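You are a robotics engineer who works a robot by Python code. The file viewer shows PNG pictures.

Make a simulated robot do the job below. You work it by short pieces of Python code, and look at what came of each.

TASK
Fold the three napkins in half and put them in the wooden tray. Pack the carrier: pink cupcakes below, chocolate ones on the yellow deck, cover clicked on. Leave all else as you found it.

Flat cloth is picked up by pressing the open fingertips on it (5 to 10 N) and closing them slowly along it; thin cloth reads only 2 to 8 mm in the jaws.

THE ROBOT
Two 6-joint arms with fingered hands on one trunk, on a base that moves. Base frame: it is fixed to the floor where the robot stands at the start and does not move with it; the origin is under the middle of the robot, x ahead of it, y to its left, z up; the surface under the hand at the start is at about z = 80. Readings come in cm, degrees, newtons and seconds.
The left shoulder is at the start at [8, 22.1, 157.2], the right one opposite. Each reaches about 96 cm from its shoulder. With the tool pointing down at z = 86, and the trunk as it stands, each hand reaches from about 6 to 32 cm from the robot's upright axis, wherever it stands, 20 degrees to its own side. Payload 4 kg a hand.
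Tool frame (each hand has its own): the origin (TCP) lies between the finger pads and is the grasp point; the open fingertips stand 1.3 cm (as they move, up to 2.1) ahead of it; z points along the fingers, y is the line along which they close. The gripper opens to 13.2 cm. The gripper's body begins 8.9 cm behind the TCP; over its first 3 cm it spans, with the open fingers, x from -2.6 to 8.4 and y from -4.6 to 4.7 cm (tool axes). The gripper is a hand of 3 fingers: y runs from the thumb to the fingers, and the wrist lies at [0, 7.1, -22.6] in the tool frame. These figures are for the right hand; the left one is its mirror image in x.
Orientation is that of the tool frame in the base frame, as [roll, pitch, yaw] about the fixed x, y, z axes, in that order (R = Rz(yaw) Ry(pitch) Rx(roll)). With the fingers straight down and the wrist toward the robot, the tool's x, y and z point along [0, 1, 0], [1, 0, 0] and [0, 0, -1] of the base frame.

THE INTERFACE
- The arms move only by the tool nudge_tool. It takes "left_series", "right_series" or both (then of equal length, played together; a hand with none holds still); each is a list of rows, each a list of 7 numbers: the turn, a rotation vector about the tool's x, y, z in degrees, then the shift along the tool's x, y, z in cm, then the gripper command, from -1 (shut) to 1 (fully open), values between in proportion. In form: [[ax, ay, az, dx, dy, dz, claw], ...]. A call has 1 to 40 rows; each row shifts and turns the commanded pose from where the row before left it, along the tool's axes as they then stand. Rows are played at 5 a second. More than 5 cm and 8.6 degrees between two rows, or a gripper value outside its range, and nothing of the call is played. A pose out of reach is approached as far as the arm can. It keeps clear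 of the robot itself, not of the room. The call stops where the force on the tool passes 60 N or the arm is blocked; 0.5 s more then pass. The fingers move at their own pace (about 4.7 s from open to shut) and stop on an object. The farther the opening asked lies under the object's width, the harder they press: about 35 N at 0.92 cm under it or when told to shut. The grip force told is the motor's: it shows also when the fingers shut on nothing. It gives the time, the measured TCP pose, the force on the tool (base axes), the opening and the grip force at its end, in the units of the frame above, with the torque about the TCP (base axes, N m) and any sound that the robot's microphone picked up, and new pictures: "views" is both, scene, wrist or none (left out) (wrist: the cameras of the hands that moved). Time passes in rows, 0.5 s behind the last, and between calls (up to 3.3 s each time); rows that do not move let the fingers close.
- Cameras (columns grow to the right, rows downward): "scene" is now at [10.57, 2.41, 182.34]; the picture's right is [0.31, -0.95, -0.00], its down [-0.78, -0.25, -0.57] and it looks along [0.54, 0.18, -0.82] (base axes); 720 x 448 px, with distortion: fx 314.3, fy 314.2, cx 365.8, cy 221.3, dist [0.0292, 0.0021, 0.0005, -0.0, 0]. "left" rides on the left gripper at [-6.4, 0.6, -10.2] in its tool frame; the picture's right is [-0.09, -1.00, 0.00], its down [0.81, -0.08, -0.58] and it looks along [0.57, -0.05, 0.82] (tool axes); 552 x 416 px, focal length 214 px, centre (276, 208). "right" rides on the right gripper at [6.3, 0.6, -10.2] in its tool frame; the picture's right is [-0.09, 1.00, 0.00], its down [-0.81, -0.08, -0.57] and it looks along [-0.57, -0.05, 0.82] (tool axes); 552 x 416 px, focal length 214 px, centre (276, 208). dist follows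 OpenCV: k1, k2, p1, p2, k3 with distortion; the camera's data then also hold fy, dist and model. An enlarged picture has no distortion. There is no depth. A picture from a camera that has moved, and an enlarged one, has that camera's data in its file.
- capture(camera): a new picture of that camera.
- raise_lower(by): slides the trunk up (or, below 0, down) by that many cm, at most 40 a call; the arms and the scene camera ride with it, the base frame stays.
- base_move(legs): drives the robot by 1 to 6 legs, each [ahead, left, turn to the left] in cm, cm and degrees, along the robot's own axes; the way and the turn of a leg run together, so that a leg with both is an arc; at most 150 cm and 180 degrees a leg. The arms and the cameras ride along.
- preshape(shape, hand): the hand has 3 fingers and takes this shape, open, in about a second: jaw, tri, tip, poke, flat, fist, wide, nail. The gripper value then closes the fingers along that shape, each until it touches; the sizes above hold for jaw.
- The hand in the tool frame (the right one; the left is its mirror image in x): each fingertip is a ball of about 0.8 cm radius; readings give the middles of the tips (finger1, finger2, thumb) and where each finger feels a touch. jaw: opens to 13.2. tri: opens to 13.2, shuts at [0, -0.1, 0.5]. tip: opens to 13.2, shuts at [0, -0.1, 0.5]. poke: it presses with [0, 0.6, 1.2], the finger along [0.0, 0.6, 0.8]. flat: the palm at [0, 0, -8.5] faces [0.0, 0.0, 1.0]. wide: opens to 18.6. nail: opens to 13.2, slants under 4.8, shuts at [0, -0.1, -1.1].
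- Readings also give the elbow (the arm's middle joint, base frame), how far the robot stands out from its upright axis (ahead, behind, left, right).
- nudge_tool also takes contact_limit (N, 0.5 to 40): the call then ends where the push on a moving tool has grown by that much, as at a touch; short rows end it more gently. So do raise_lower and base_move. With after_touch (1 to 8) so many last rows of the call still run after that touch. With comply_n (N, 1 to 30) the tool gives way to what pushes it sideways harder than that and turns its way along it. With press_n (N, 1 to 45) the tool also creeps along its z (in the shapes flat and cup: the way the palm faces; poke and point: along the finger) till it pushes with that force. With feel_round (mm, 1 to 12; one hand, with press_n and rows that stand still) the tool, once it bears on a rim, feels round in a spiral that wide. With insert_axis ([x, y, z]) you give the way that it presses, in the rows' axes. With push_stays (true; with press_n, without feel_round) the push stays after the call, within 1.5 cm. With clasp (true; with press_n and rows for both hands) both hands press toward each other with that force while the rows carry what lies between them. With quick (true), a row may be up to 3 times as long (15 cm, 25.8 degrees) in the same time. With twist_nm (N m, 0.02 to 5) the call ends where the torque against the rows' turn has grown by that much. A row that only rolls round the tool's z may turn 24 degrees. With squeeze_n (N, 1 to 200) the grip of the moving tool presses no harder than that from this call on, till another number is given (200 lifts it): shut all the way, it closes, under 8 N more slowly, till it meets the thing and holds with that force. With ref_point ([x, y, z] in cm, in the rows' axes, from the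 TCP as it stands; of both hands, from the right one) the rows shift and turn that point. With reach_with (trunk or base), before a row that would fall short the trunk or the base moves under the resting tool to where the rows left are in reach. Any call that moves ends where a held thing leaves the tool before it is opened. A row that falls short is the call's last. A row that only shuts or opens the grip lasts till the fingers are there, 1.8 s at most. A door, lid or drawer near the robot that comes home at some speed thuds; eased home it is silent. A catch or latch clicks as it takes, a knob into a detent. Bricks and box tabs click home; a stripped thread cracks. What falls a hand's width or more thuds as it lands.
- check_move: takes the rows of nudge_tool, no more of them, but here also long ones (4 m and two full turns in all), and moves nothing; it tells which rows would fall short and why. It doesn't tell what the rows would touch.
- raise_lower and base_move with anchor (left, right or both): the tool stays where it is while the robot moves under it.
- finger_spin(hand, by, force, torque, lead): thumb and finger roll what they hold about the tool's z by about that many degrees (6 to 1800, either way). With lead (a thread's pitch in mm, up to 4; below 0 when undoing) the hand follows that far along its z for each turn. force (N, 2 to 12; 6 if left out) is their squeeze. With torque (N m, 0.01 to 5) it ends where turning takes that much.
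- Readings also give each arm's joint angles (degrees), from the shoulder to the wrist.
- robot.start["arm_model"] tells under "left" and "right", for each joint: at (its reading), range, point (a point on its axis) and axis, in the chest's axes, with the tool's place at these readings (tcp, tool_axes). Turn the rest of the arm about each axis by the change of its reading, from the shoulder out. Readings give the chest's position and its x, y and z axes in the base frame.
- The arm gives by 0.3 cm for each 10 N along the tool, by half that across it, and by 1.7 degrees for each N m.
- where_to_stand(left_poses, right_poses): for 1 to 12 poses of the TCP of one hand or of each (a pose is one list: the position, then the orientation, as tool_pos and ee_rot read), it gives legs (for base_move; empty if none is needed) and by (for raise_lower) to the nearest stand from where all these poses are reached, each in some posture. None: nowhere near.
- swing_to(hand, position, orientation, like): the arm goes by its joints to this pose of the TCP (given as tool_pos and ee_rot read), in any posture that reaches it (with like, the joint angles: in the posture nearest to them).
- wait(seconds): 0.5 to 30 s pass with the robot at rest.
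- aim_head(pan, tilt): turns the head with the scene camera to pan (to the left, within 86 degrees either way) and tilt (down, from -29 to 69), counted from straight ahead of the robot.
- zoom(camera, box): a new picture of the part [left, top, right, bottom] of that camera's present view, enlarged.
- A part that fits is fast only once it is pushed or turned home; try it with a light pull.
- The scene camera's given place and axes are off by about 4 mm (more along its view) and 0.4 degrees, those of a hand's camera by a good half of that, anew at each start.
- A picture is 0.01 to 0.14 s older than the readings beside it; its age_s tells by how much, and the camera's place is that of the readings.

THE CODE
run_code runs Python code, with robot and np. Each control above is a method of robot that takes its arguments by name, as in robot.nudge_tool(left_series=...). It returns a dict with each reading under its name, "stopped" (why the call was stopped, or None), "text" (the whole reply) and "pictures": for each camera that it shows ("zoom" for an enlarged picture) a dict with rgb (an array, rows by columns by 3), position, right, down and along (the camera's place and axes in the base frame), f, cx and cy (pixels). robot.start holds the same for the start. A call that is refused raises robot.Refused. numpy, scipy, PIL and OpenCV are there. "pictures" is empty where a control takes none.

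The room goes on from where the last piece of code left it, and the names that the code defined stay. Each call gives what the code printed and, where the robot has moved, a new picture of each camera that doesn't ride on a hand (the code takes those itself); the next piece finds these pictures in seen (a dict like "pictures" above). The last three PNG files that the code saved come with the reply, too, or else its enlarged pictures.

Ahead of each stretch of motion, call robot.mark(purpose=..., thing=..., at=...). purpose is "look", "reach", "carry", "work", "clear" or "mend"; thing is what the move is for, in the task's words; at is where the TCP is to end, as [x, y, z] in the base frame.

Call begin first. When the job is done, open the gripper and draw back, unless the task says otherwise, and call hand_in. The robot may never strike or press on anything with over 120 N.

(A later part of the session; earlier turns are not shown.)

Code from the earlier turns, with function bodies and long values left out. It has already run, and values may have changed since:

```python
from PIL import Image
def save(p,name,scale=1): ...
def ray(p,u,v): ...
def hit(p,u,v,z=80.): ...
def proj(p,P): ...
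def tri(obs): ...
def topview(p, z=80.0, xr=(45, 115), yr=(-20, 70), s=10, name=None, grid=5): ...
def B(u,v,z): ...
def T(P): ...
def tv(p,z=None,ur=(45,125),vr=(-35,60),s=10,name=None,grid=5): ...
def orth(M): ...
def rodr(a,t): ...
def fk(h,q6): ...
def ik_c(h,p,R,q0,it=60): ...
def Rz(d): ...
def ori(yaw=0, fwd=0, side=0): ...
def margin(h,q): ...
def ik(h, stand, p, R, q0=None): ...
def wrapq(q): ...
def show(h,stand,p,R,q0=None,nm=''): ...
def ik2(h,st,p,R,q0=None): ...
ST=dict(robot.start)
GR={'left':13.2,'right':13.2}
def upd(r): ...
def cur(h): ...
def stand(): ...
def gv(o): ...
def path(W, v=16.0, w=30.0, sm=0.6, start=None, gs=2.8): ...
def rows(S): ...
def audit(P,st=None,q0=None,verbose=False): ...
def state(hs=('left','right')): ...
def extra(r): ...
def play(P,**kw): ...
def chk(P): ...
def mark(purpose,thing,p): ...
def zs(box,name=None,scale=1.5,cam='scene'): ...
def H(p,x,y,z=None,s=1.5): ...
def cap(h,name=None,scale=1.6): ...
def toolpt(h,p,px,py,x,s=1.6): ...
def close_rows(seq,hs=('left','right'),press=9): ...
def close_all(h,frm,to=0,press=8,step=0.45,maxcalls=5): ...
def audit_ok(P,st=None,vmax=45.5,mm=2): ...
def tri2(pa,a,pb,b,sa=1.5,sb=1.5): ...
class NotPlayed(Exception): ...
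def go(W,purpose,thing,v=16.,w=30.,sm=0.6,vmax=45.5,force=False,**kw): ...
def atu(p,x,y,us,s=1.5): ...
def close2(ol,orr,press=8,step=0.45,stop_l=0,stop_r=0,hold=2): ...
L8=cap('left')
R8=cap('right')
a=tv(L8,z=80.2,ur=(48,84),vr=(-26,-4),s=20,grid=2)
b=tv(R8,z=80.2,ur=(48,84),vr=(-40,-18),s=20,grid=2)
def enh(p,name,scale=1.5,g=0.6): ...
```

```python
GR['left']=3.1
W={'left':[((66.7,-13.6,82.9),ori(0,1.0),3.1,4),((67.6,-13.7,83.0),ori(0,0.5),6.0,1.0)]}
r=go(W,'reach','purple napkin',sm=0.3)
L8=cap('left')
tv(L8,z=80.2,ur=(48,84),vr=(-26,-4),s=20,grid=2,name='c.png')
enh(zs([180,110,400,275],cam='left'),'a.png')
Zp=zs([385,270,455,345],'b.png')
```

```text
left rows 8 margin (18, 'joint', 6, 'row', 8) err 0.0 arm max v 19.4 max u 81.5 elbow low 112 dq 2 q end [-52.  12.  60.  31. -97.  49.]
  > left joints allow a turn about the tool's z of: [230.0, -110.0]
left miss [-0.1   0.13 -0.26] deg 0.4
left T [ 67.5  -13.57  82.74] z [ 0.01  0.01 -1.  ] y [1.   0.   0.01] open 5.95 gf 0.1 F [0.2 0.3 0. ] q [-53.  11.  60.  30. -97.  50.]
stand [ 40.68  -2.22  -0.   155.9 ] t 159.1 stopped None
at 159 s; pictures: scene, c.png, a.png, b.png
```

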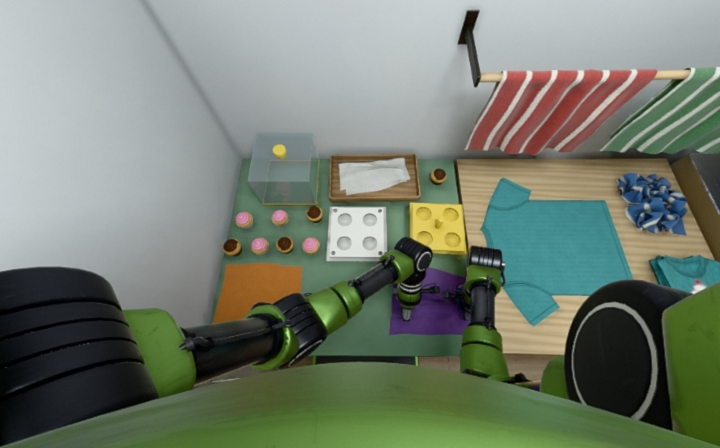

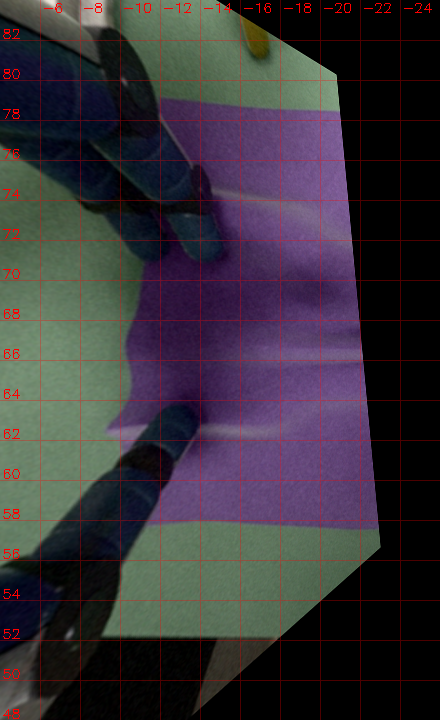

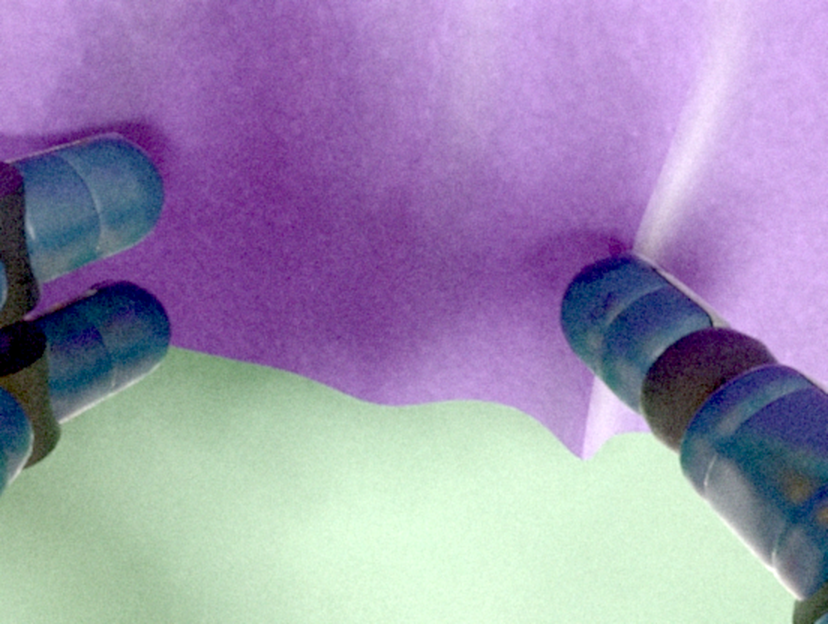

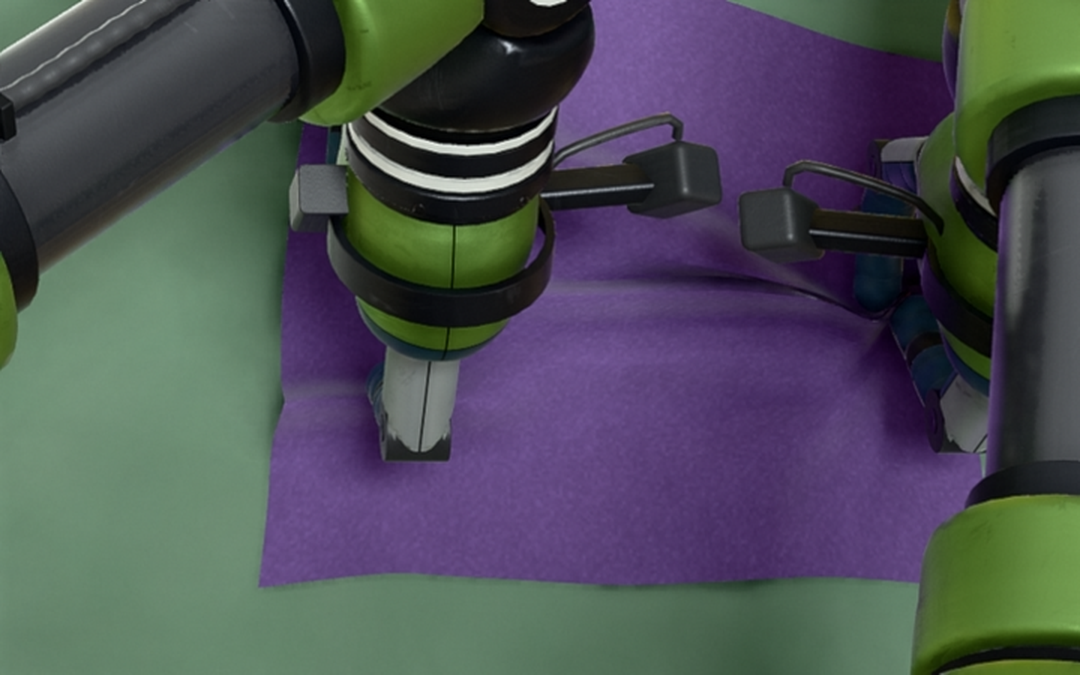

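```python
W={'left':[((67.5,-13.7,81.9),ori(-6,0.5),6.0,4)]}
r=go(W,'reach','purple napkin',sm=0.3)
mark('work','purple napkin',(67.5,-13.7,81.4))
r=close_rows([6.0]*6+[5.4,4.8,4.2,3.6,3.0],('left',),press=7)
_=cap('left','b.png');enh(zs([180,110,400,275],cam='left'),'a.png')
```

```text
left rows 3 margin (18, 'joint', 6, 'row', 3) err 0.0 arm max v 18.9 max u 81.3 elbow low 112 dq 3 q end [-53.  14.  55.  28. -97.  43.]
  > left joints allow a turn about the tool's z of: [230.0, -120.0]
left miss [0.06 0.01 0.02] deg 0.5
left T [ 67.56 -13.69  81.92] z [-0. -0. -1.] y [ 0.99 -0.1   0.  ] open 5.95 gf 0.1 F [0.7 0.4 0.4] q [-53.  14.  55.  28. -98.  43.]
stand [ 40.68  -2.23  -0.   155.9 ] t 160.2 stopped None
  > left_mean force: [0.33, 1.15, 3.81]
  > left_touch: [-, -, [-0.02, -3.5, 1.45]]
  > right_mean force: [-0.05, -0.16, 1.08]
  > left joints allow a turn about the tool's z of: [230.0, -120.0]
  > stopped in row 8 (left hand): the held thing left the tool; the commanded pose is now the measured one
left T [ 67.49 -13.74  81.45] z [ 0. -0. -1.] y [ 0.99 -0.11  0.  ] open 4.65 gf 0.1 F [-1.7 -0.2  6.9] q [-53.  14.  54.  28. -97.  43.]
stand [ 40.62  -2.21  -0.   155.91] t 162.7 stopped stopped in row 8 (left hand): the held thing left the tool; the commanded pose is now the measured one
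[[[-1.29, 3.12, 0.53], [1.23, 3.05, 0.46], [0.13, -3.17, 0.46]]]
at 163 s; pictures: scene, b.png, a.png
```

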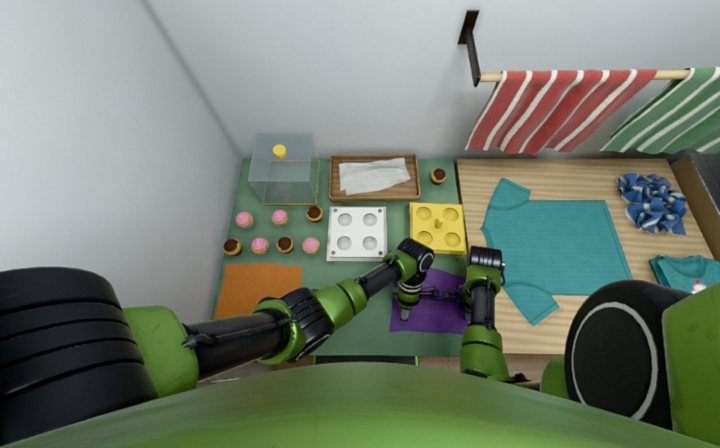

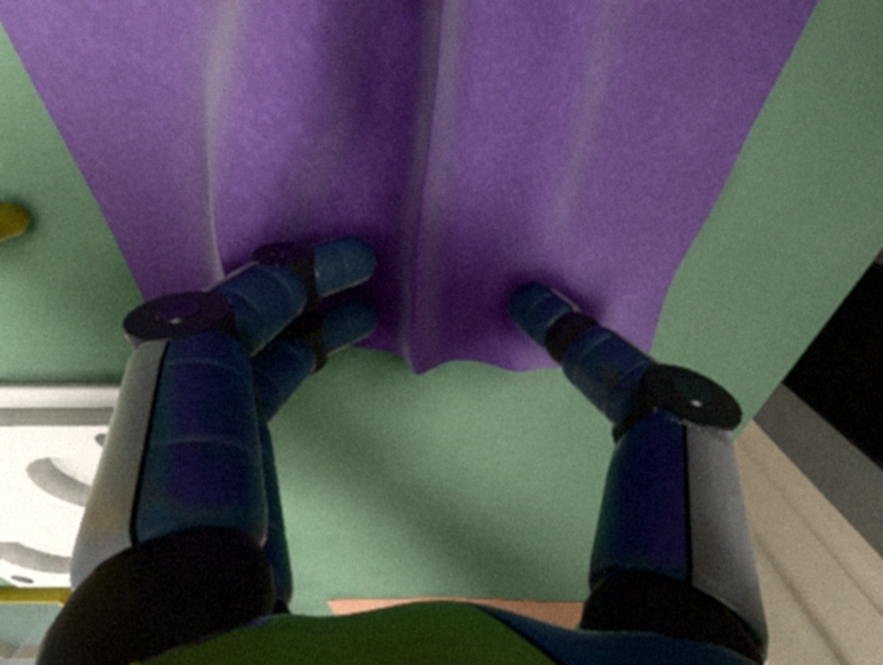

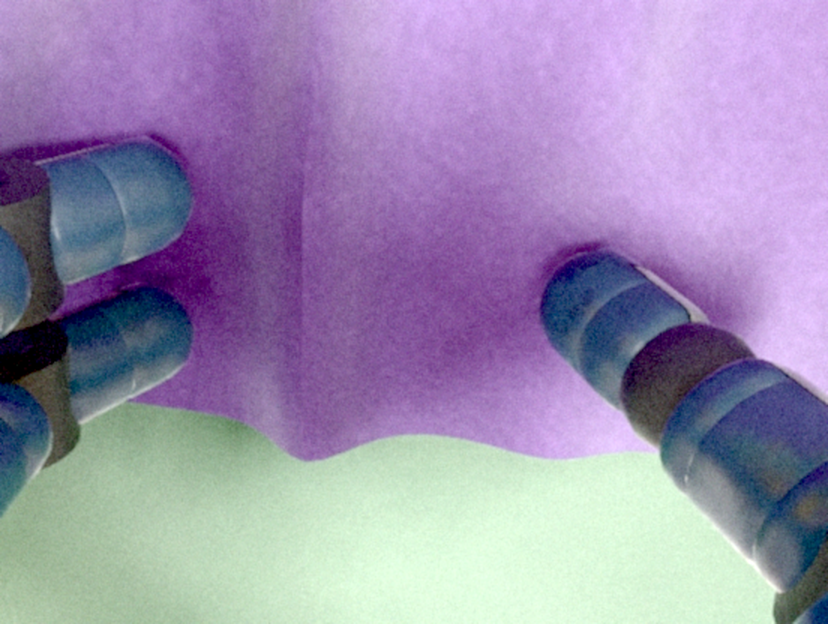

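```python
r=close_all('left',4.6,press=6,step=0.6,maxcalls=4)
if ST['left_gripper_force']<20: r=close_rows([0,0,0],('left',),press=5)
L8=cap('left','b.png');R8=cap('right')
a=tv(L8,z=80.2,ur=(48,84),vr=(-26,-4),s=20,grid=2);b=tv(R8,z=80.2,ur=(48,84),vr=(-40,-18),s=20,grid=2)
Image.fromarray(np.hstack([a,b])).save('c.png')
```

```text
> left_mean force: [0.55, 0.68, 5.39]
  > right_mean force: [-0.02, -0.21, 0.95]
  > left joints allow a turn about the tool's z of: [230.0, -120.0]
left T [ 67.56 -13.63  81.09] z [ 0. -0. -1.] y [ 0.99 -0.1   0.  ] open 1.18 gf 35.4 F [0.8 1.  4.5] q [-53.  14.  53.  28. -96.  42.]
stand [ 40.64  -2.18  -0.   155.9 ] t 168.7 stopped None
[[[-1.16, 0.68, 0.19], [1.21, 0.51, 0.13], [0.02, -0.48, -0.25]]]
at 169 s; pictures: scene, b.png, c.png
```

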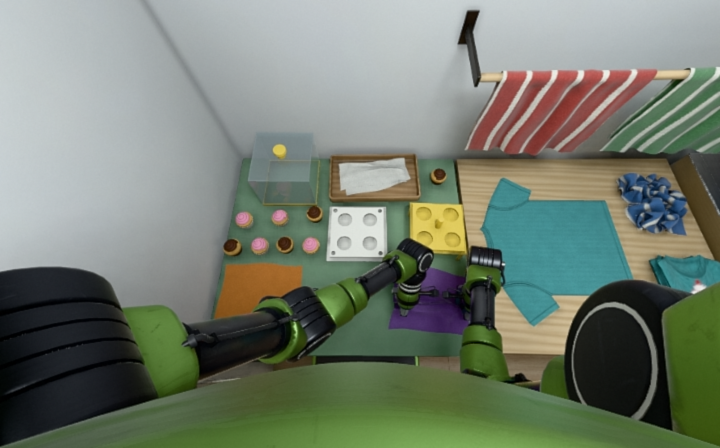

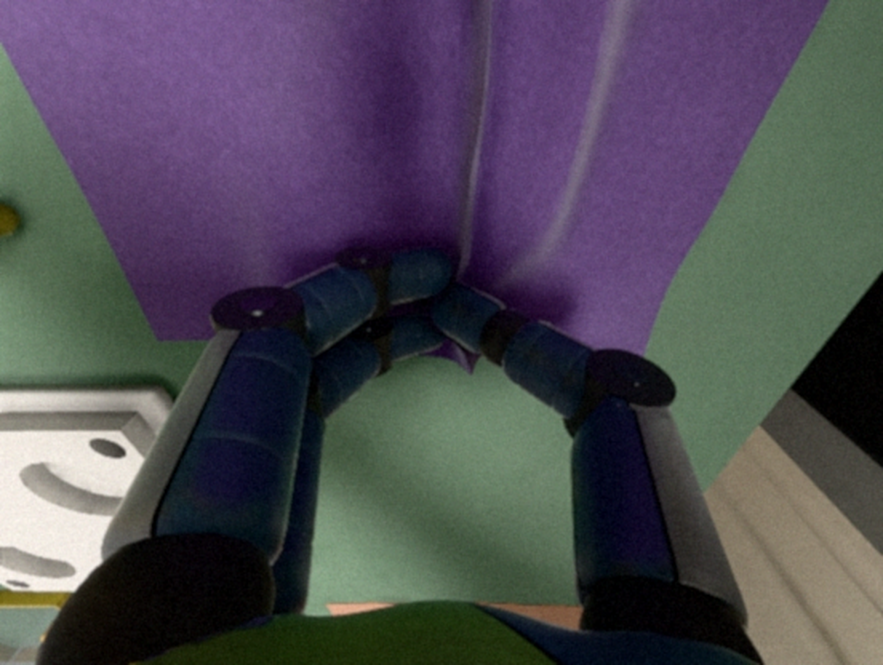

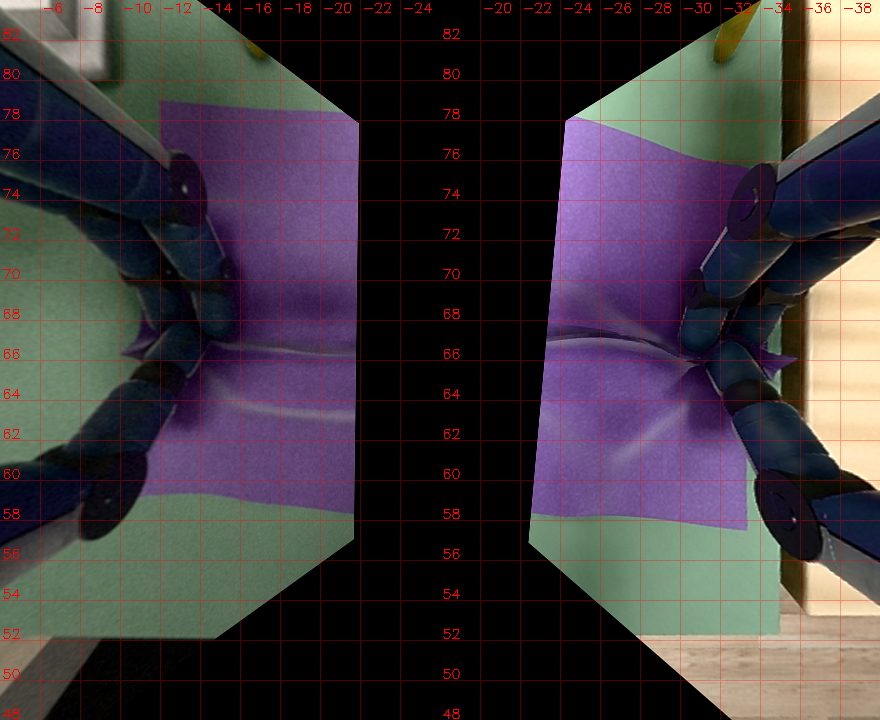

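```python
W={'left':[((67.6,-13.5,87),ori(-3,9),0,8),((69,-10,95),ori(0,26),0,10),((74,-1,101),ori(0,38),0),((82,1,103),ori(0,42),0),((90.5,1,103),ori(0,42),0)],
   'right':[((66.9,-31.4,87),ori(0,14),0,8),((69,-28,95),ori(0,28),0,10),((74,-19.2,101),ori(0,38),0),((82,-17.2,103),ori(0,43),0),((90.5,-17.2,103),ori(0,43),0)]}
r=go(W,'carry','purple napkin',v=14)
L9=cap('left','a.png');R9=cap('right','b.png');Z9=zs([300,150,450,270],'c.png')
```

```text
left rows 22 margin (10, 'joint', 6, 'row', 19) err 0.0 arm max v 32.4 max u 87.7 elbow low 110 dq 6 q end [ -30.   -0.  107.   -1. -105.   30.]
right rows 22 margin (6, 'joint', 6, 'row', 0) err 0.0 arm max v -10.2 max u 87.3 elbow low 110 dq 7 q end [ -13.   -7.  114.   -1. -104.   12.]
right hand would fall short: row 7, 8, 9 (row 7: the arm would meet the robot's body; short by 1.5 cm and 3.0 degrees; another posture of the arm reaches the last pose; with reach_with the robot looks for a place from which the rows are in reach)
left fingertips at the last pose, as now bent (base frame): [[86.6, 28.1, 103.1], [85.7, 30.3, 103.1], [85.2, 28.9, 102.6]]
Traceback (most recent call last):
  File "code64", line 4, in <module>
    r=go(W,'carry','purple napkin',v=14)
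  File "code45", line 7, in go
    raise NotPlayed()
NotPlayed
at 169 s; pictures: scene
```

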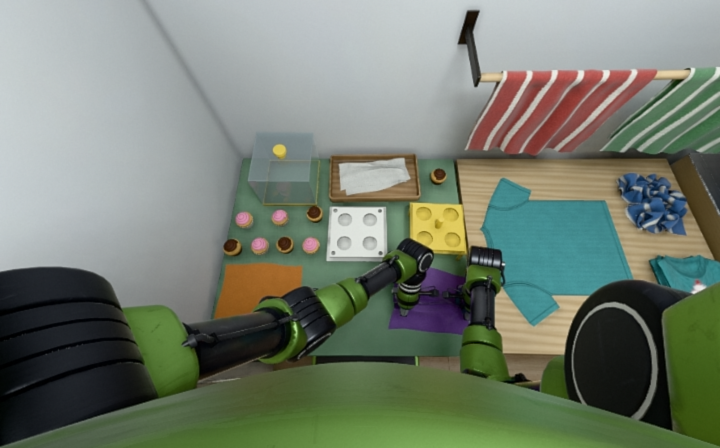

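```python
W={'left':[((70,-13,87),ori(-3,9),0,8),((75,-8,95),ori(0,26),0,10),((77,-0.5,101),ori(0,37),0),((83,1,103),ori(0,42),0),((90.5,1,103),ori(0,42),0)],
   'right':[((69.5,-31,87),ori(0,14),0,8),((75,-26,95),ori(0,28),0,10),((77,-18.7,101),ori(0,37),0),((83,-17.2,103),ori(0,43),0),((90.5,-17.2,103),ori(0,43),0)]}
r=go(W,'carry','purple napkin',v=14)
L9=cap('left','a.png');R9=cap('right','b.png');Z9=zs([300,150,450,270],'c.png')
```

```text
left rows 22 margin (9, 'joint', 6, 'row', 16) err 0.0 arm max v 30.5 max u 87.7 elbow low 110 dq 5 q end [ -30.   -0.  107.   -1. -105.   30.]
right rows 22 margin (6, 'joint', 6, 'row', 0) err 0.0 arm max v -10.2 max u 87.3 elbow low 110 dq 5 q end [ -13.   -7.  114.   -1. -104.   12.]
  > left joints allow a turn about the tool's z of: [200.0, -120.0]
  > right joints allow a turn about the tool's z of: [150.0, -190.0]
left miss [-0.08  0.05 -0.15] deg 0.2
right miss [-0.06  0.04  0.07] deg 0.2
left T [ 90.42   1.05 102.85] z [ 0.67  0.   -0.74] y [0.74 0.   0.67] open 1.07 gf 35.3 F [-0.4 -1.1 -0.4] q [ -31.   -1.  107.   -1. -104.   30.]
right T [ 90.44 -17.16 103.07] z [ 0.69 -0.   -0.73] y [ 0.73 -0.    0.69] open 0.8 gf 35.7 F [ 0.3 -0.1  0.2] q [ -13.   -8.  115.   -1. -104.   12.]
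stand [ 40.74  -2.13  -0.   155.9 ] t 173.4 stopped None
at 174 s; pictures: scene, a.png, b.png, c.png
```

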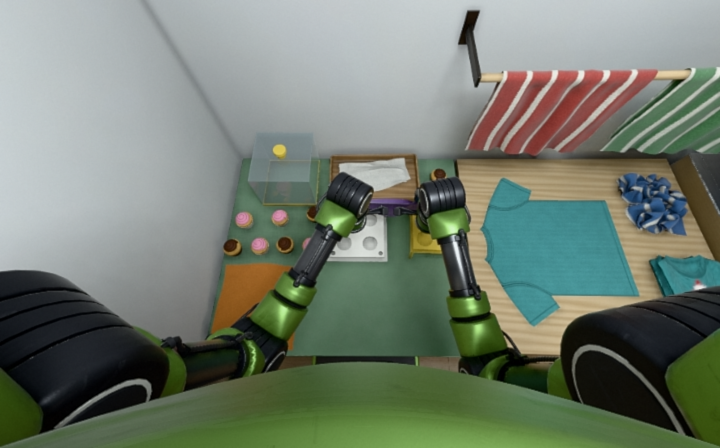

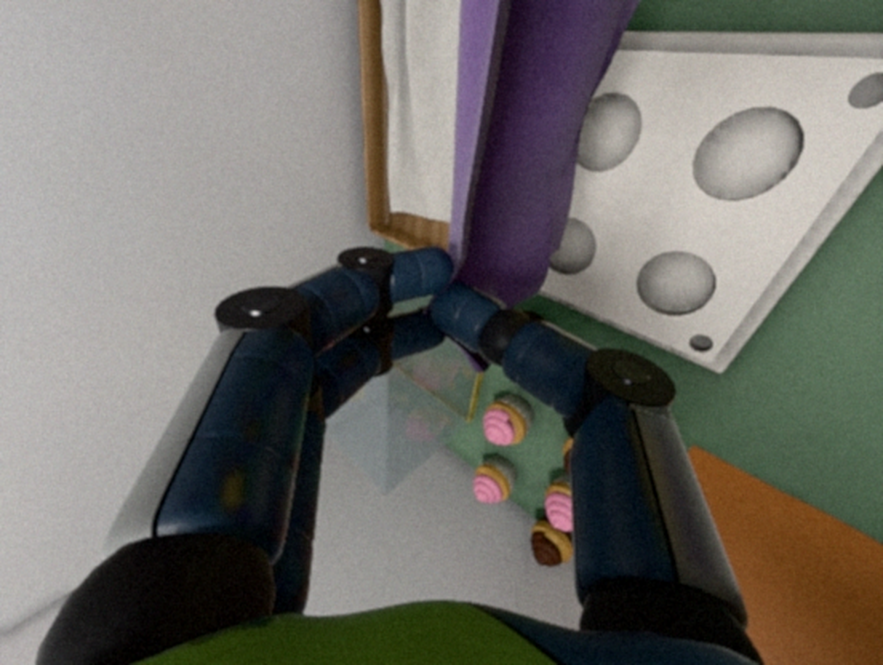

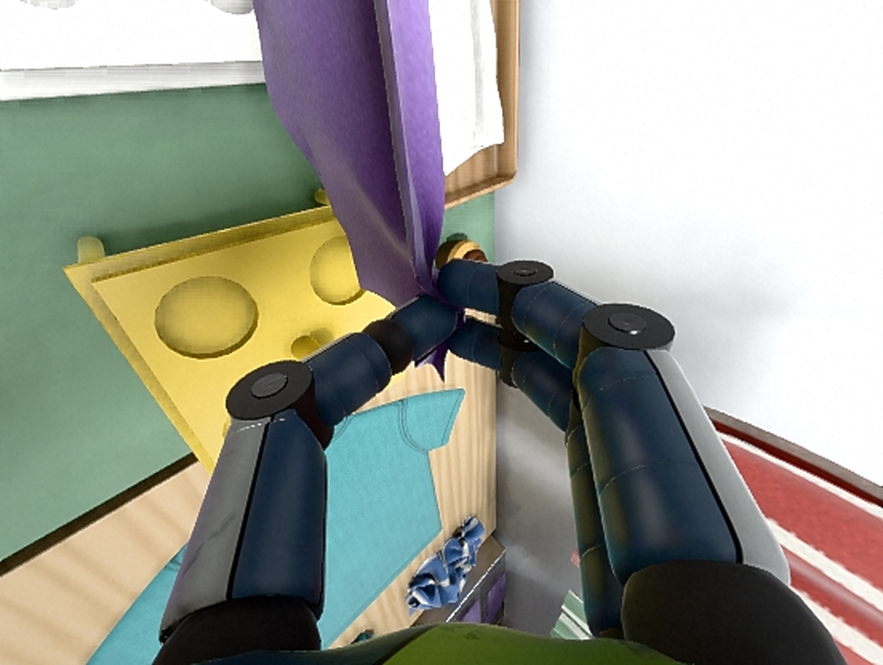

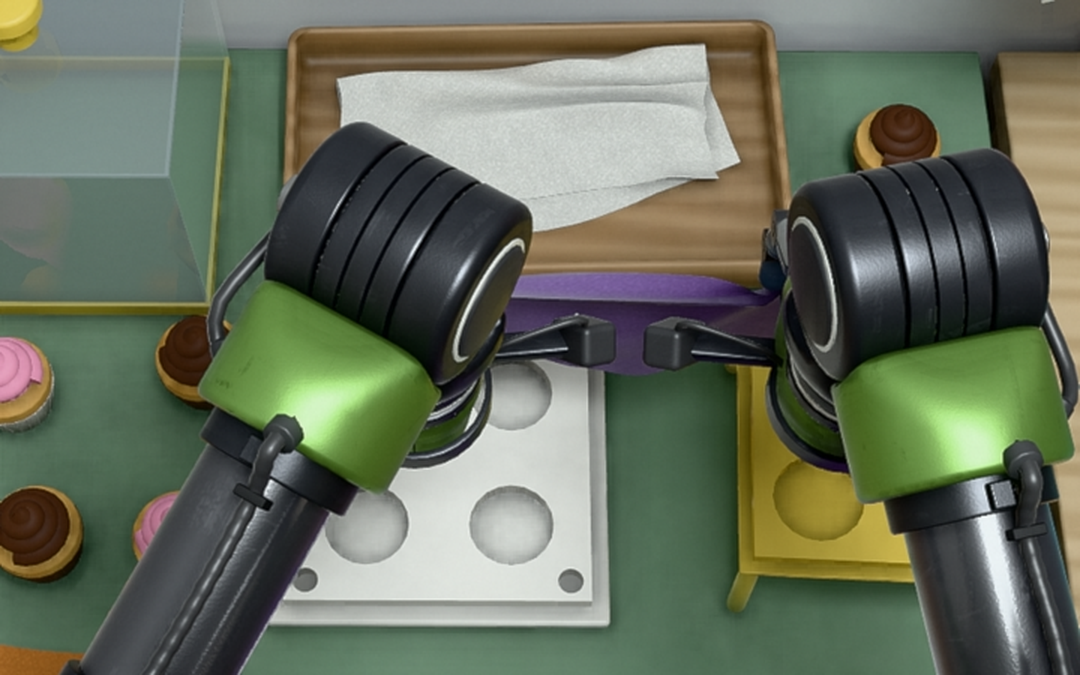

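```python
mark('carry','purple napkin',(115.6,3.8,84))
r=upd(robot.base_move(legs=[[9,4.5,0]])); extra(r)
r=upd(robot.raise_lower(by=-9)); extra(r); state()
W={'left':[((104,4.2,91),ori(0,38),0),((109.5,3.9,88),ori(0,34),0),((113.3,3.9,85.5),ori(0,31),0),((115.7,3.9,83.8),ori(0,30),0,5)],
   'right':[((104,-14.1,90.3),ori(0,38),0),((109,-14.4,87.4),ori(0,33),0),((112.6,-14.4,85.3),ori(0,29),0),((114.9,-14.4,84),ori(0,27),0,5)]}
r=go(W,'carry','purple napkin',v=8)
L6=cap('left','a.png');R6=cap('right','b.png');Z6=zs([330,150,450,230],'c.png')
```

```text
left T [99.25  5.39 93.94] z [ 0.67 -0.   -0.74] y [0.74 0.   0.67] open 1.07 gf 34.8 F [-0.4 -1.6  0.2] q [ -31.   -1.  108.   -1. -105.   31.]
right T [ 99.23 -12.8   94.08] z [ 0.69 -0.   -0.73] y [ 0.73 -0.    0.69] open 0.8 gf 34.9 F [ 0.6 -0.2  0.4] q [ -13.   -8.  115.   -1. -104.   12.]
stand [ 49.6    2.31   0.2  146.88] t 177.7 stopped None
left rows 17 margin (11, 'joint', 6, 'row', 2) err 0.0 arm max v 30.6 max u 117.5 elbow low 101 dq 6 q end [-21.  36.  40.   4. -85.  20.]
right rows 17 margin (11, 'joint', 6, 'row', 0) err 0.0 arm max v -5.7 max u 118.0 elbow low 101 dq 5 q end [ -6.  27.  55.   1. -96.   6.]
  > left joints allow a turn about the tool's z of: [190.0, -140.0]
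  > right joints allow a turn about the tool's z of: [160.0, -170.0]
left miss [-0.    0.03 -0.05] deg 0.3
right miss [ 0.01  0.04 -0.06] deg 0.3
left T [115.7    3.93  83.75] z [ 0.5   0.01 -0.86] y [0.86 0.   0.5 ] open 1.07 gf 35.2 F [-0.5 -2.2 -0.2] q [-21.  34.  44.   3. -87.  21.]
right T [114.91 -14.36  83.94] z [ 0.46  0.   -0.89] y [ 0.89 -0.01  0.46] open 0.8 gf 35.0 F [0.5 1.  0.4] q [ -6.  26.  58.   2. -96.   6.]
stand [ 49.81   2.3    0.2  146.9 ] t 181.6 stopped None
at 182 s; pictures: scene, a.png, b.png, c.png
```

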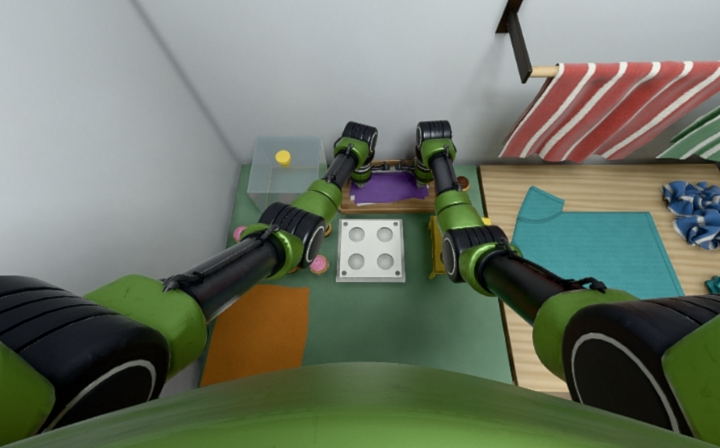

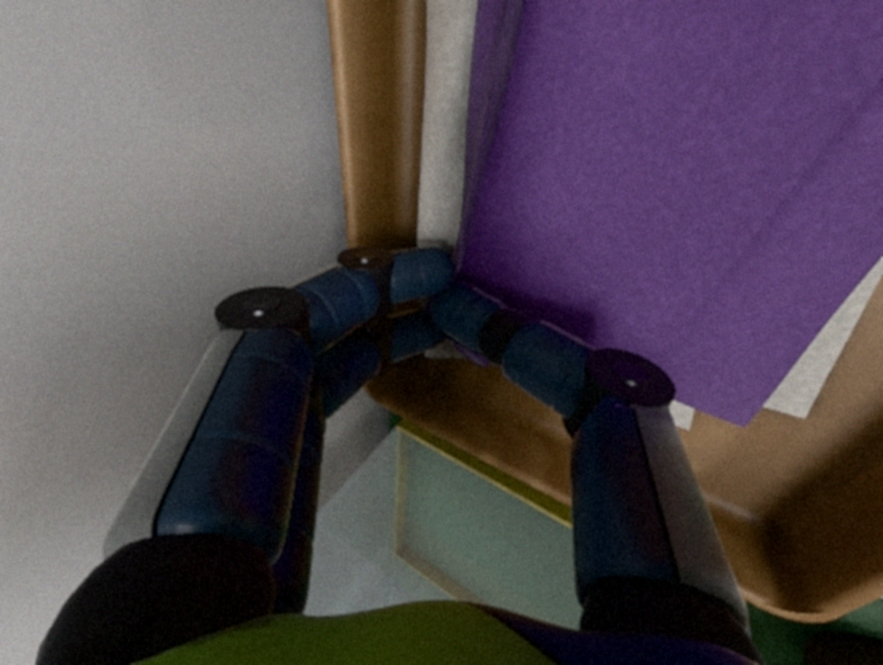

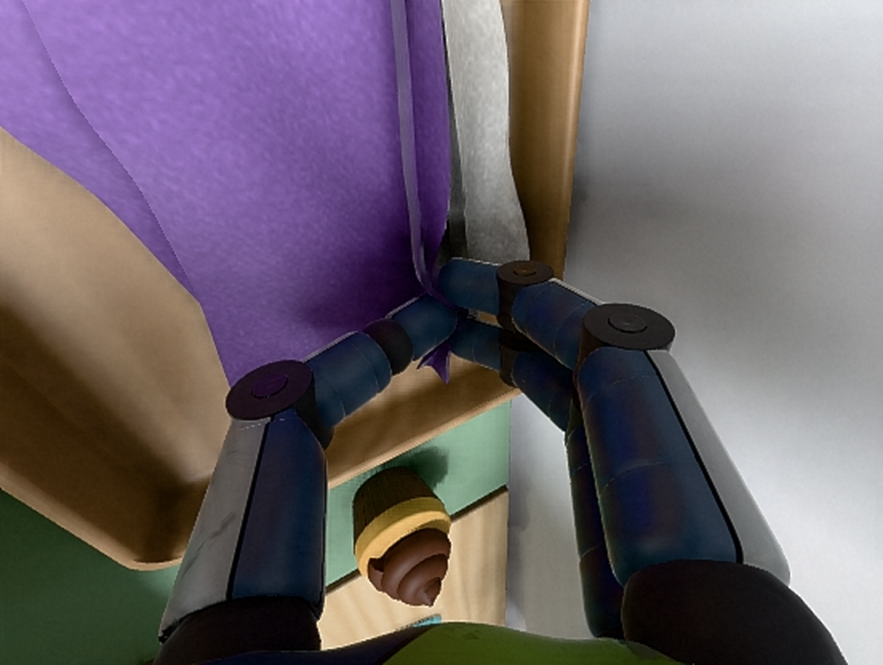

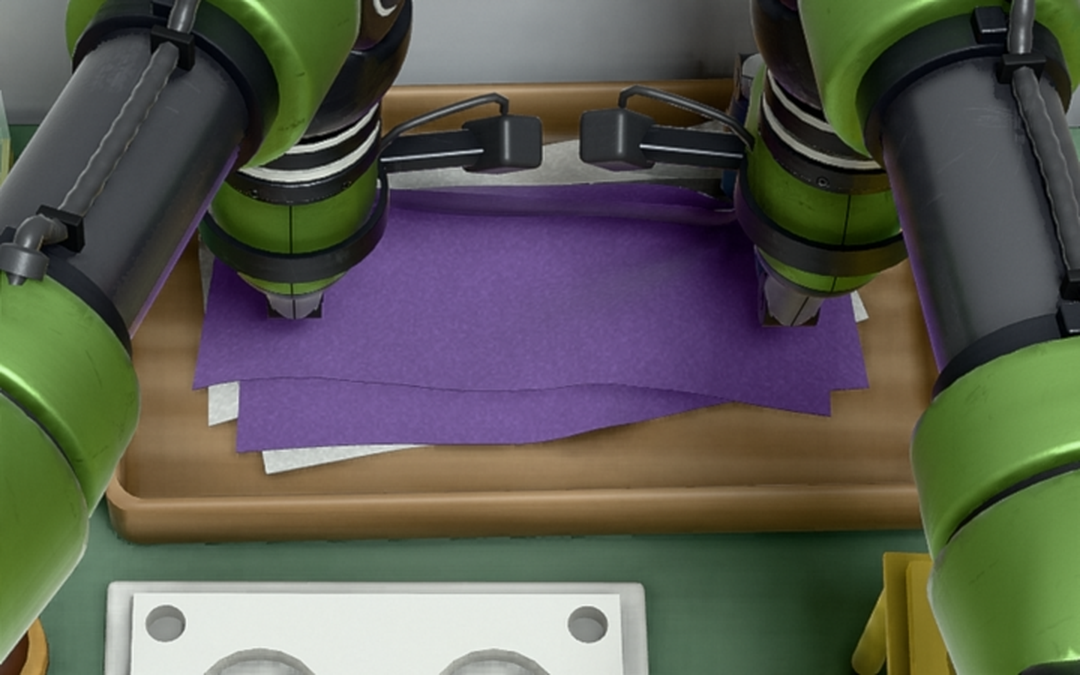

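```python
W={'left':[((115.6,3.9,84.2),ori(0,29),2.5,0.6),((115.3,3.9,87.5),ori(0,31),3.5,6),((107,5.5,93),ori(0,37),4.5,12)],
   'right':[((115.2,-14.4,84.3),ori(0,26),2.6,0.6),((115,-14.4,87.5),ori(0,28),3.5,6),((107,-13.5,92.5),ori(0,36),4.5,12)]}
r=go(W,'clear','purple napkin',v=8)
L7=cap('left');R7=cap('right');Z7=zs([330,150,450,230],'c.png')
a=tv(L7,z=81.5,ur=(100,124),vr=(-6,12),s=25,grid=2);b=tv(R7,z=81.5,ur=(100,124),vr=(-24,-6),s=25,grid=2)
Image.fromarray(np.hstack([a,b])).save('a.png')
```

```text
left rows 14 margin (9, 'joint', 6, 'row', 13) err 0.0 arm max v 27.5 max u 117.7 elbow low 103 dq 9 q end [ -24.   12.   91.    1. -106.   25.]
right rows 14 margin (7, 'joint', 6, 'row', 14) err 0.0 arm max v -6.5 max u 118.5 elbow low 102 dq 8 q end [  -8.    7.   97.    1. -108.    9.]
  > left joints allow a turn about the tool's z of: [200.0, -140.0]
  > right joints allow a turn about the tool's z of: [150.0, -180.0]
left miss [0.03 0.08 0.01] deg 0.6
right miss [ 0.   -0.    0.02] deg 0.2
left T [107.03   5.58  93.01] z [ 0.6  -0.01 -0.8 ] y [ 0.8 -0.   0.6] open 4.4 gf 0.1 F [ 0.  -0.3  0.1] q [ -24.   12.   92.    2. -107.   24.]
right T [107.   -13.5   92.52] z [ 0.59  0.   -0.81] y [0.81 0.   0.59] open 4.42 gf 0.2 F [ 0.8 -1.1  0.4] q [  -8.    7.   98.    1. -108.    8.]
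stand [ 49.64   2.31   0.2  146.9 ] t 184.8 stopped None
at 185 s; pictures: scene, c.png, a.png
```

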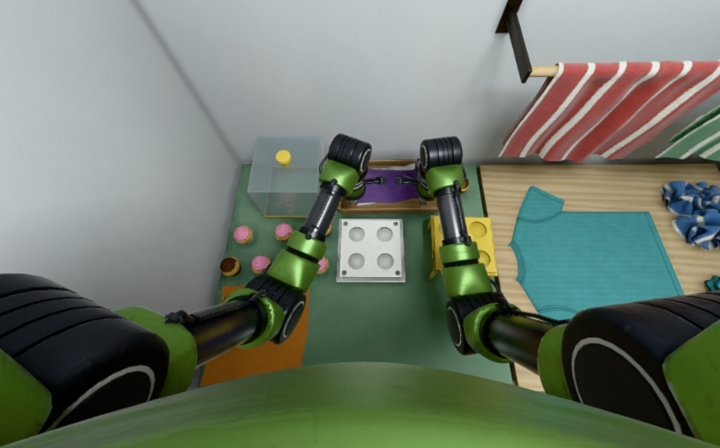

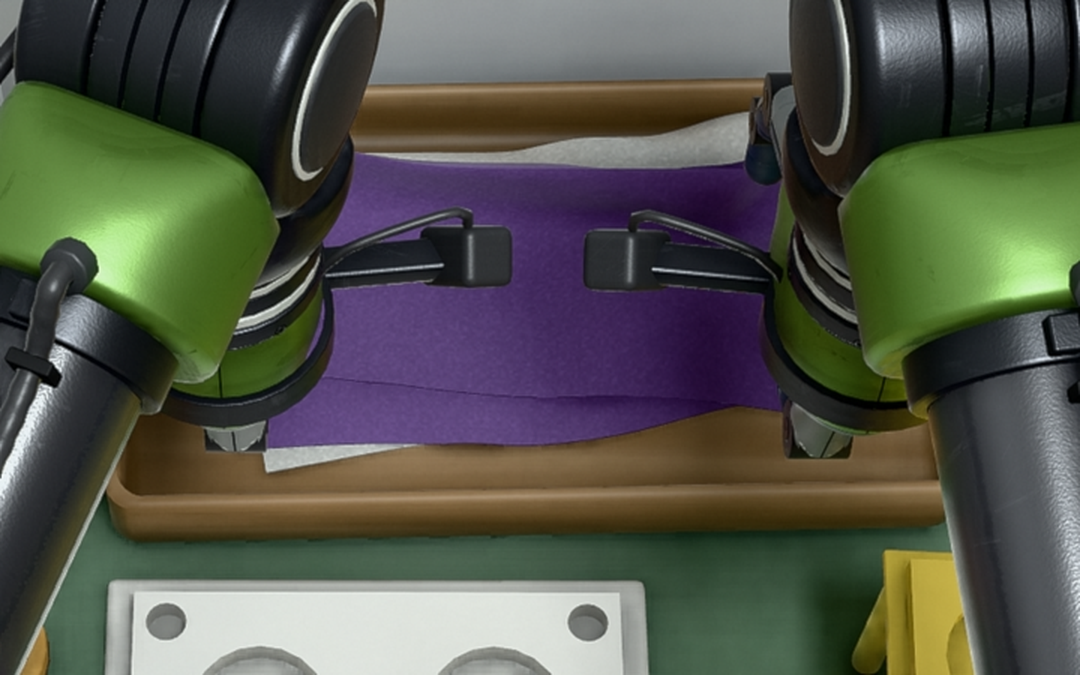

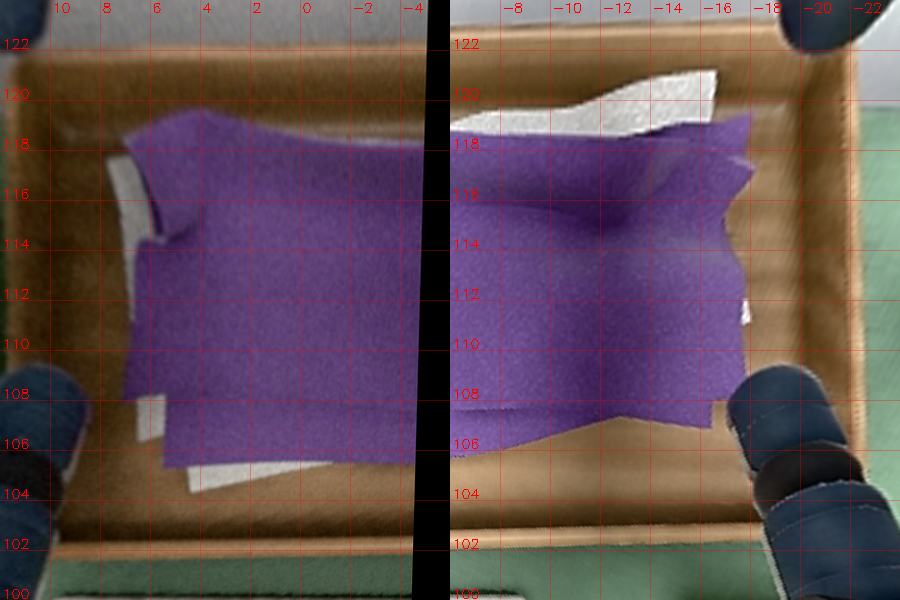

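```python
mark('reach','orange napkin',(66.3,21.4,84.5))
r=upd(robot.raise_lower(by=9)); extra(r); state()
W={'left':[((94,13,103),ori(0,40),6),((88,27,103),ori(0,42),6),((87,30,103),ori(0,42),6),((87,30,103),ori(0,42),6)],
   'right':[((90,-6,100),ori(0,36),5.5),((75,7,95),ori(0,24),6.3),((68,18,89),ori(0,8),6.3),((66.3,21.4,84.5),ori(0,1),6.3,10)]}
r=go(W,'reach','orange napkin',v=18)
R8=cap('right','a.png');tv(R8,z=80.2,ur=(48,84),vr=(12,36),s=20,grid=2,name='c.png')
```

```text
left T [107.01   5.54 101.91] z [ 0.6  -0.01 -0.8 ] y [ 0.8 -0.   0.6] open 4.4 gf 0.0 F [-0.2 -0.8 -0.1] q [ -24.   12.   91.    2. -106.   24.]
right T [106.89 -13.51 101.41] z [ 0.59  0.   -0.81] y [0.81 0.   0.59] open 4.42 gf 0.1 F [ 0.9 -1.2  0.2] q [  -8.    7.   98.    1. -108.    8.]
stand [ 49.62   2.32   0.2  155.91] t 186.4 stopped None
left rows 21 margin (7, 'joint', 6, 'row', 4) err 0.0 arm max v 37.0 max u 106.2 elbow low 110 dq 6 q end [  16.  -27.  129.    1. -101.  -16.]
right rows 21 margin (6, 'joint', 6, 'row', 3) err 0.0 arm max v 28.4 max u 106.4 elbow low 110 dq 7 q end [-69.  13.  60.  36. -90.  64.]
  > left joints allow a turn about the tool's z of: [20.0, 0.0]
  > right joints allow a turn about the tool's z of: [90.0, -250.0]
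left miss [-0.1  -0.03  0.08] deg 0.4
right miss [ 0.04 -0.07 -0.02] deg 0.5
left T [ 86.9   29.97 103.08] z [ 0.67 -0.   -0.74] y [0.74 0.01 0.67] open 5.92 gf 0.1 F [-0.6 -0.4  0.2] q [  16.  -28.  130.    1. -100.  -15.]
right T [66.34 21.33 84.48] z [ 0.02 -0.01 -1.  ] y [ 1.   -0.    0.02] open 6.22 gf 0.0 F [-0.4  0.   0.5] q [-69.  13.  61.  36. -90.  64.]
stand [ 49.44   2.52   0.2  155.9 ] t 191.6 stopped None
at 192 s; pictures: scene, a.png, c.png
```

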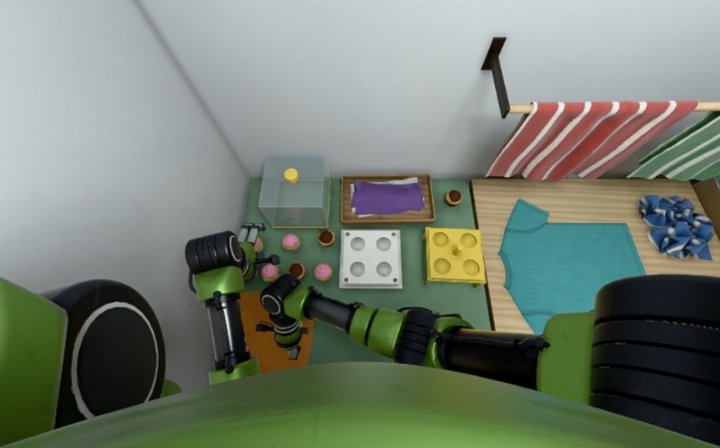

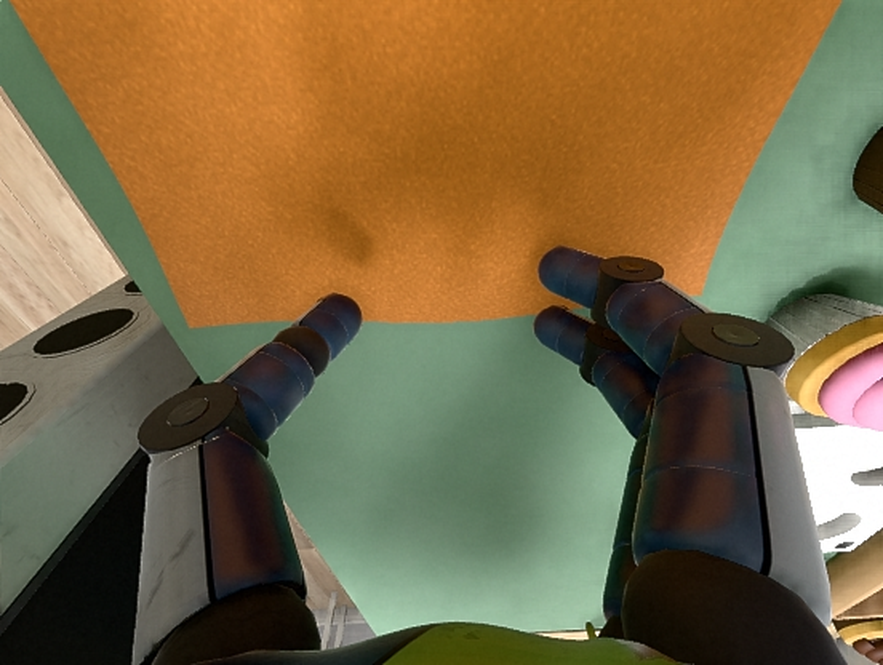

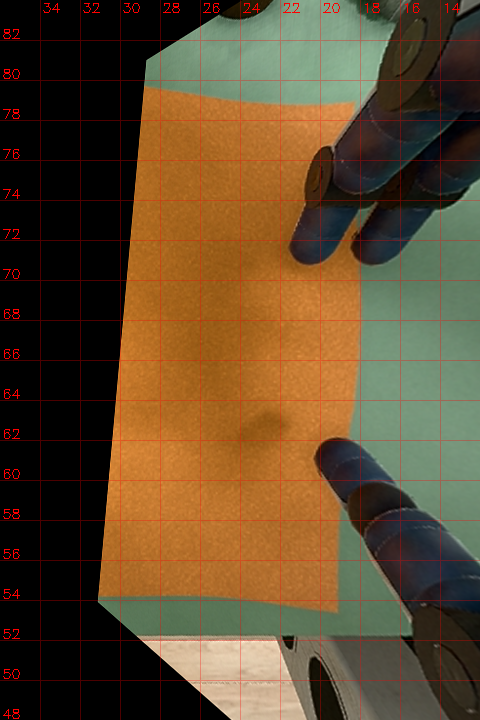

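```python
W={'right':[((66.25,21.35,82.0),ori(0,1.0),6.5,7)]}
r=go(W,'reach','orange napkin')
mark('work','orange napkin',(66.25,21.35,81.4))
r=close_rows([6.5]*8+[6.1,5.7,5.3,4.9,4.5,4.1,3.7],('right',),press=8)
_=cap('right','b.png')
```

```text
right rows 5 margin (25, 'joint', 6, 'row', 0) err 0.0 arm max v 28.5 max u 79.9 elbow low 112 dq 3 q end [-69.  15.  53.  36. -86.  60.]
  > right joints allow a turn about the tool's z of: [90.0, -250.0]
right miss [-0.02 -0.04  0.04] deg 0.2
right T [66.23 21.31 82.04] z [ 0.01 -0.   -1.  ] y [ 1.   -0.    0.01] open 6.4 gf 0.0 F [-0.4 -0.1  0.5] q [-69.  15.  54.  36. -86.  61.]
stand [ 49.43   2.52   0.2  155.9 ] t 192.9 stopped None
  > left_mean force: [-0.29, -0.37, -0.11]
  > right_mean force: [-0.09, -1.54, 5.49]
  > right joints allow a turn about the tool's z of: [90.0, -250.0]
  > stopped in row 10 (right hand): the held thing left the tool; the commanded pose is now the measured one
right T [66.42 21.44 81.48] z [ 0.01  0.   -1.  ] y [ 1.   -0.    0.01] open 5.88 gf 0.1 F [ 2.3 -0.7  4. ] q [-69.  16.  52.  36. -85.  60.]
stand [ 49.45   2.52   0.2  155.89] t 195.8 stopped stopped in row 10 (right hand): the held thing left the tool; the commanded pose is now the measured one
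[[[1.22, 3.62, 0.58], [-1.22, 4.06, 0.61], [-0.05, -3.73, 0.43]]]
at 196 s; pictures: scene, b.png
```

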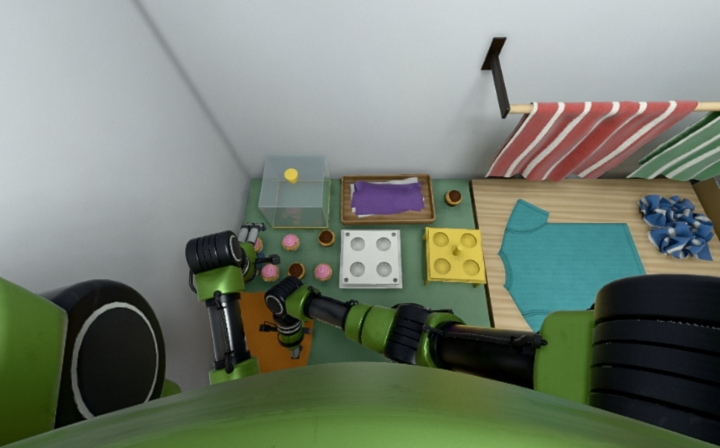

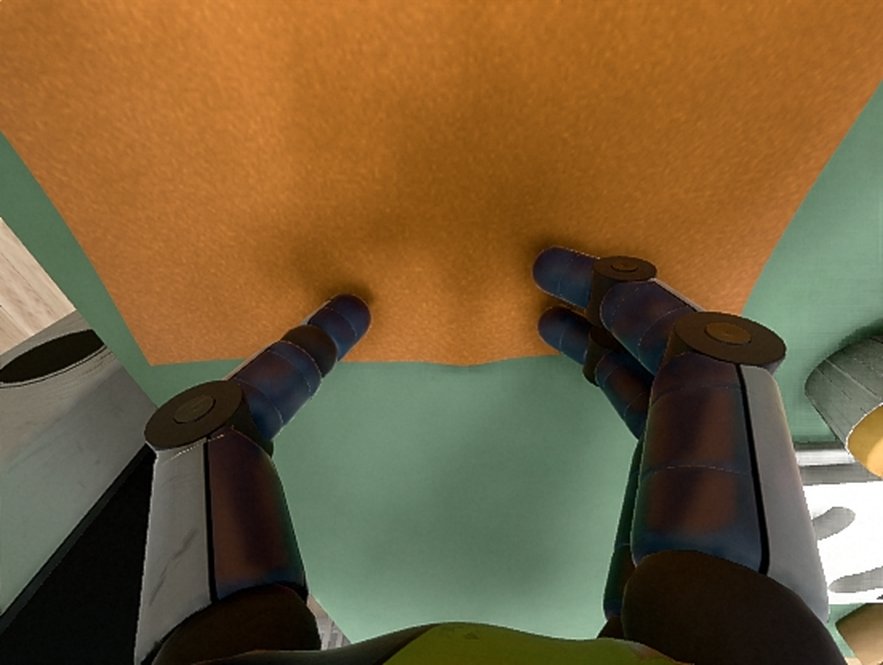

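```python
r=close_all('right',5.8,press=7,step=0.55,maxcalls=6)
if ST['right_gripper_force']<20: r=close_rows([0,0,0],('right',),press=5)
R8=cap('right','a.png');tv(R8,z=80.2,ur=(48,84),vr=(12,36),s=20,grid=2,name='c.png')
```

```text
> left_mean force: [0.31, -0.03, -0.16]
  > right_mean force: [0.16, 0.09, 5.5]
  > right joints allow a turn about the tool's z of: [90.0, -250.0]
  > stopped in row 5 (right hand): the held thing left the tool; the commanded pose is now the measured one
right T [66.45 21.47 81.43] z [ 0.01  0.   -1.  ] y [ 1.   -0.    0.01] open 4.3 gf 0.1 F [ 2.7 -1.1  7.4] q [-69.  16.  51.  36. -85.  60.]
stand [ 49.43   2.46   0.2  155.91] t 198.3 stopped stopped in row 5 (right hand): the held thing left the tool; the commanded pose is now the measured one
[[[1.18, 3.1, 0.48], [-1.14, 3.1, 0.53], [0.0, -2.68, 0.3]]]
  > left_mean force: [-0.07, -0.34, 0.06]
  > right_mean force: [0.63, -0.84, 6.86]
  > right joints allow a turn about the tool's z of: [90.0, -250.0]
right T [66.47 21.43 81.35] z [ 0.01 -0.   -1.  ] y [ 1.   -0.    0.01] open 0.0 gf 35.1 F [ 0.8 -0.8  6.7] q [-69.  16.  51.  36. -84.  60.]
stand [ 49.43   2.47   0.2  155.9 ] t 203.7 stopped None
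[[[1.17, 0.45, 0.43], [-1.19, 0.42, 0.38], [0.0, -0.37, 0.2]]]
at 204 s; pictures: scene, a.png, c.png
```

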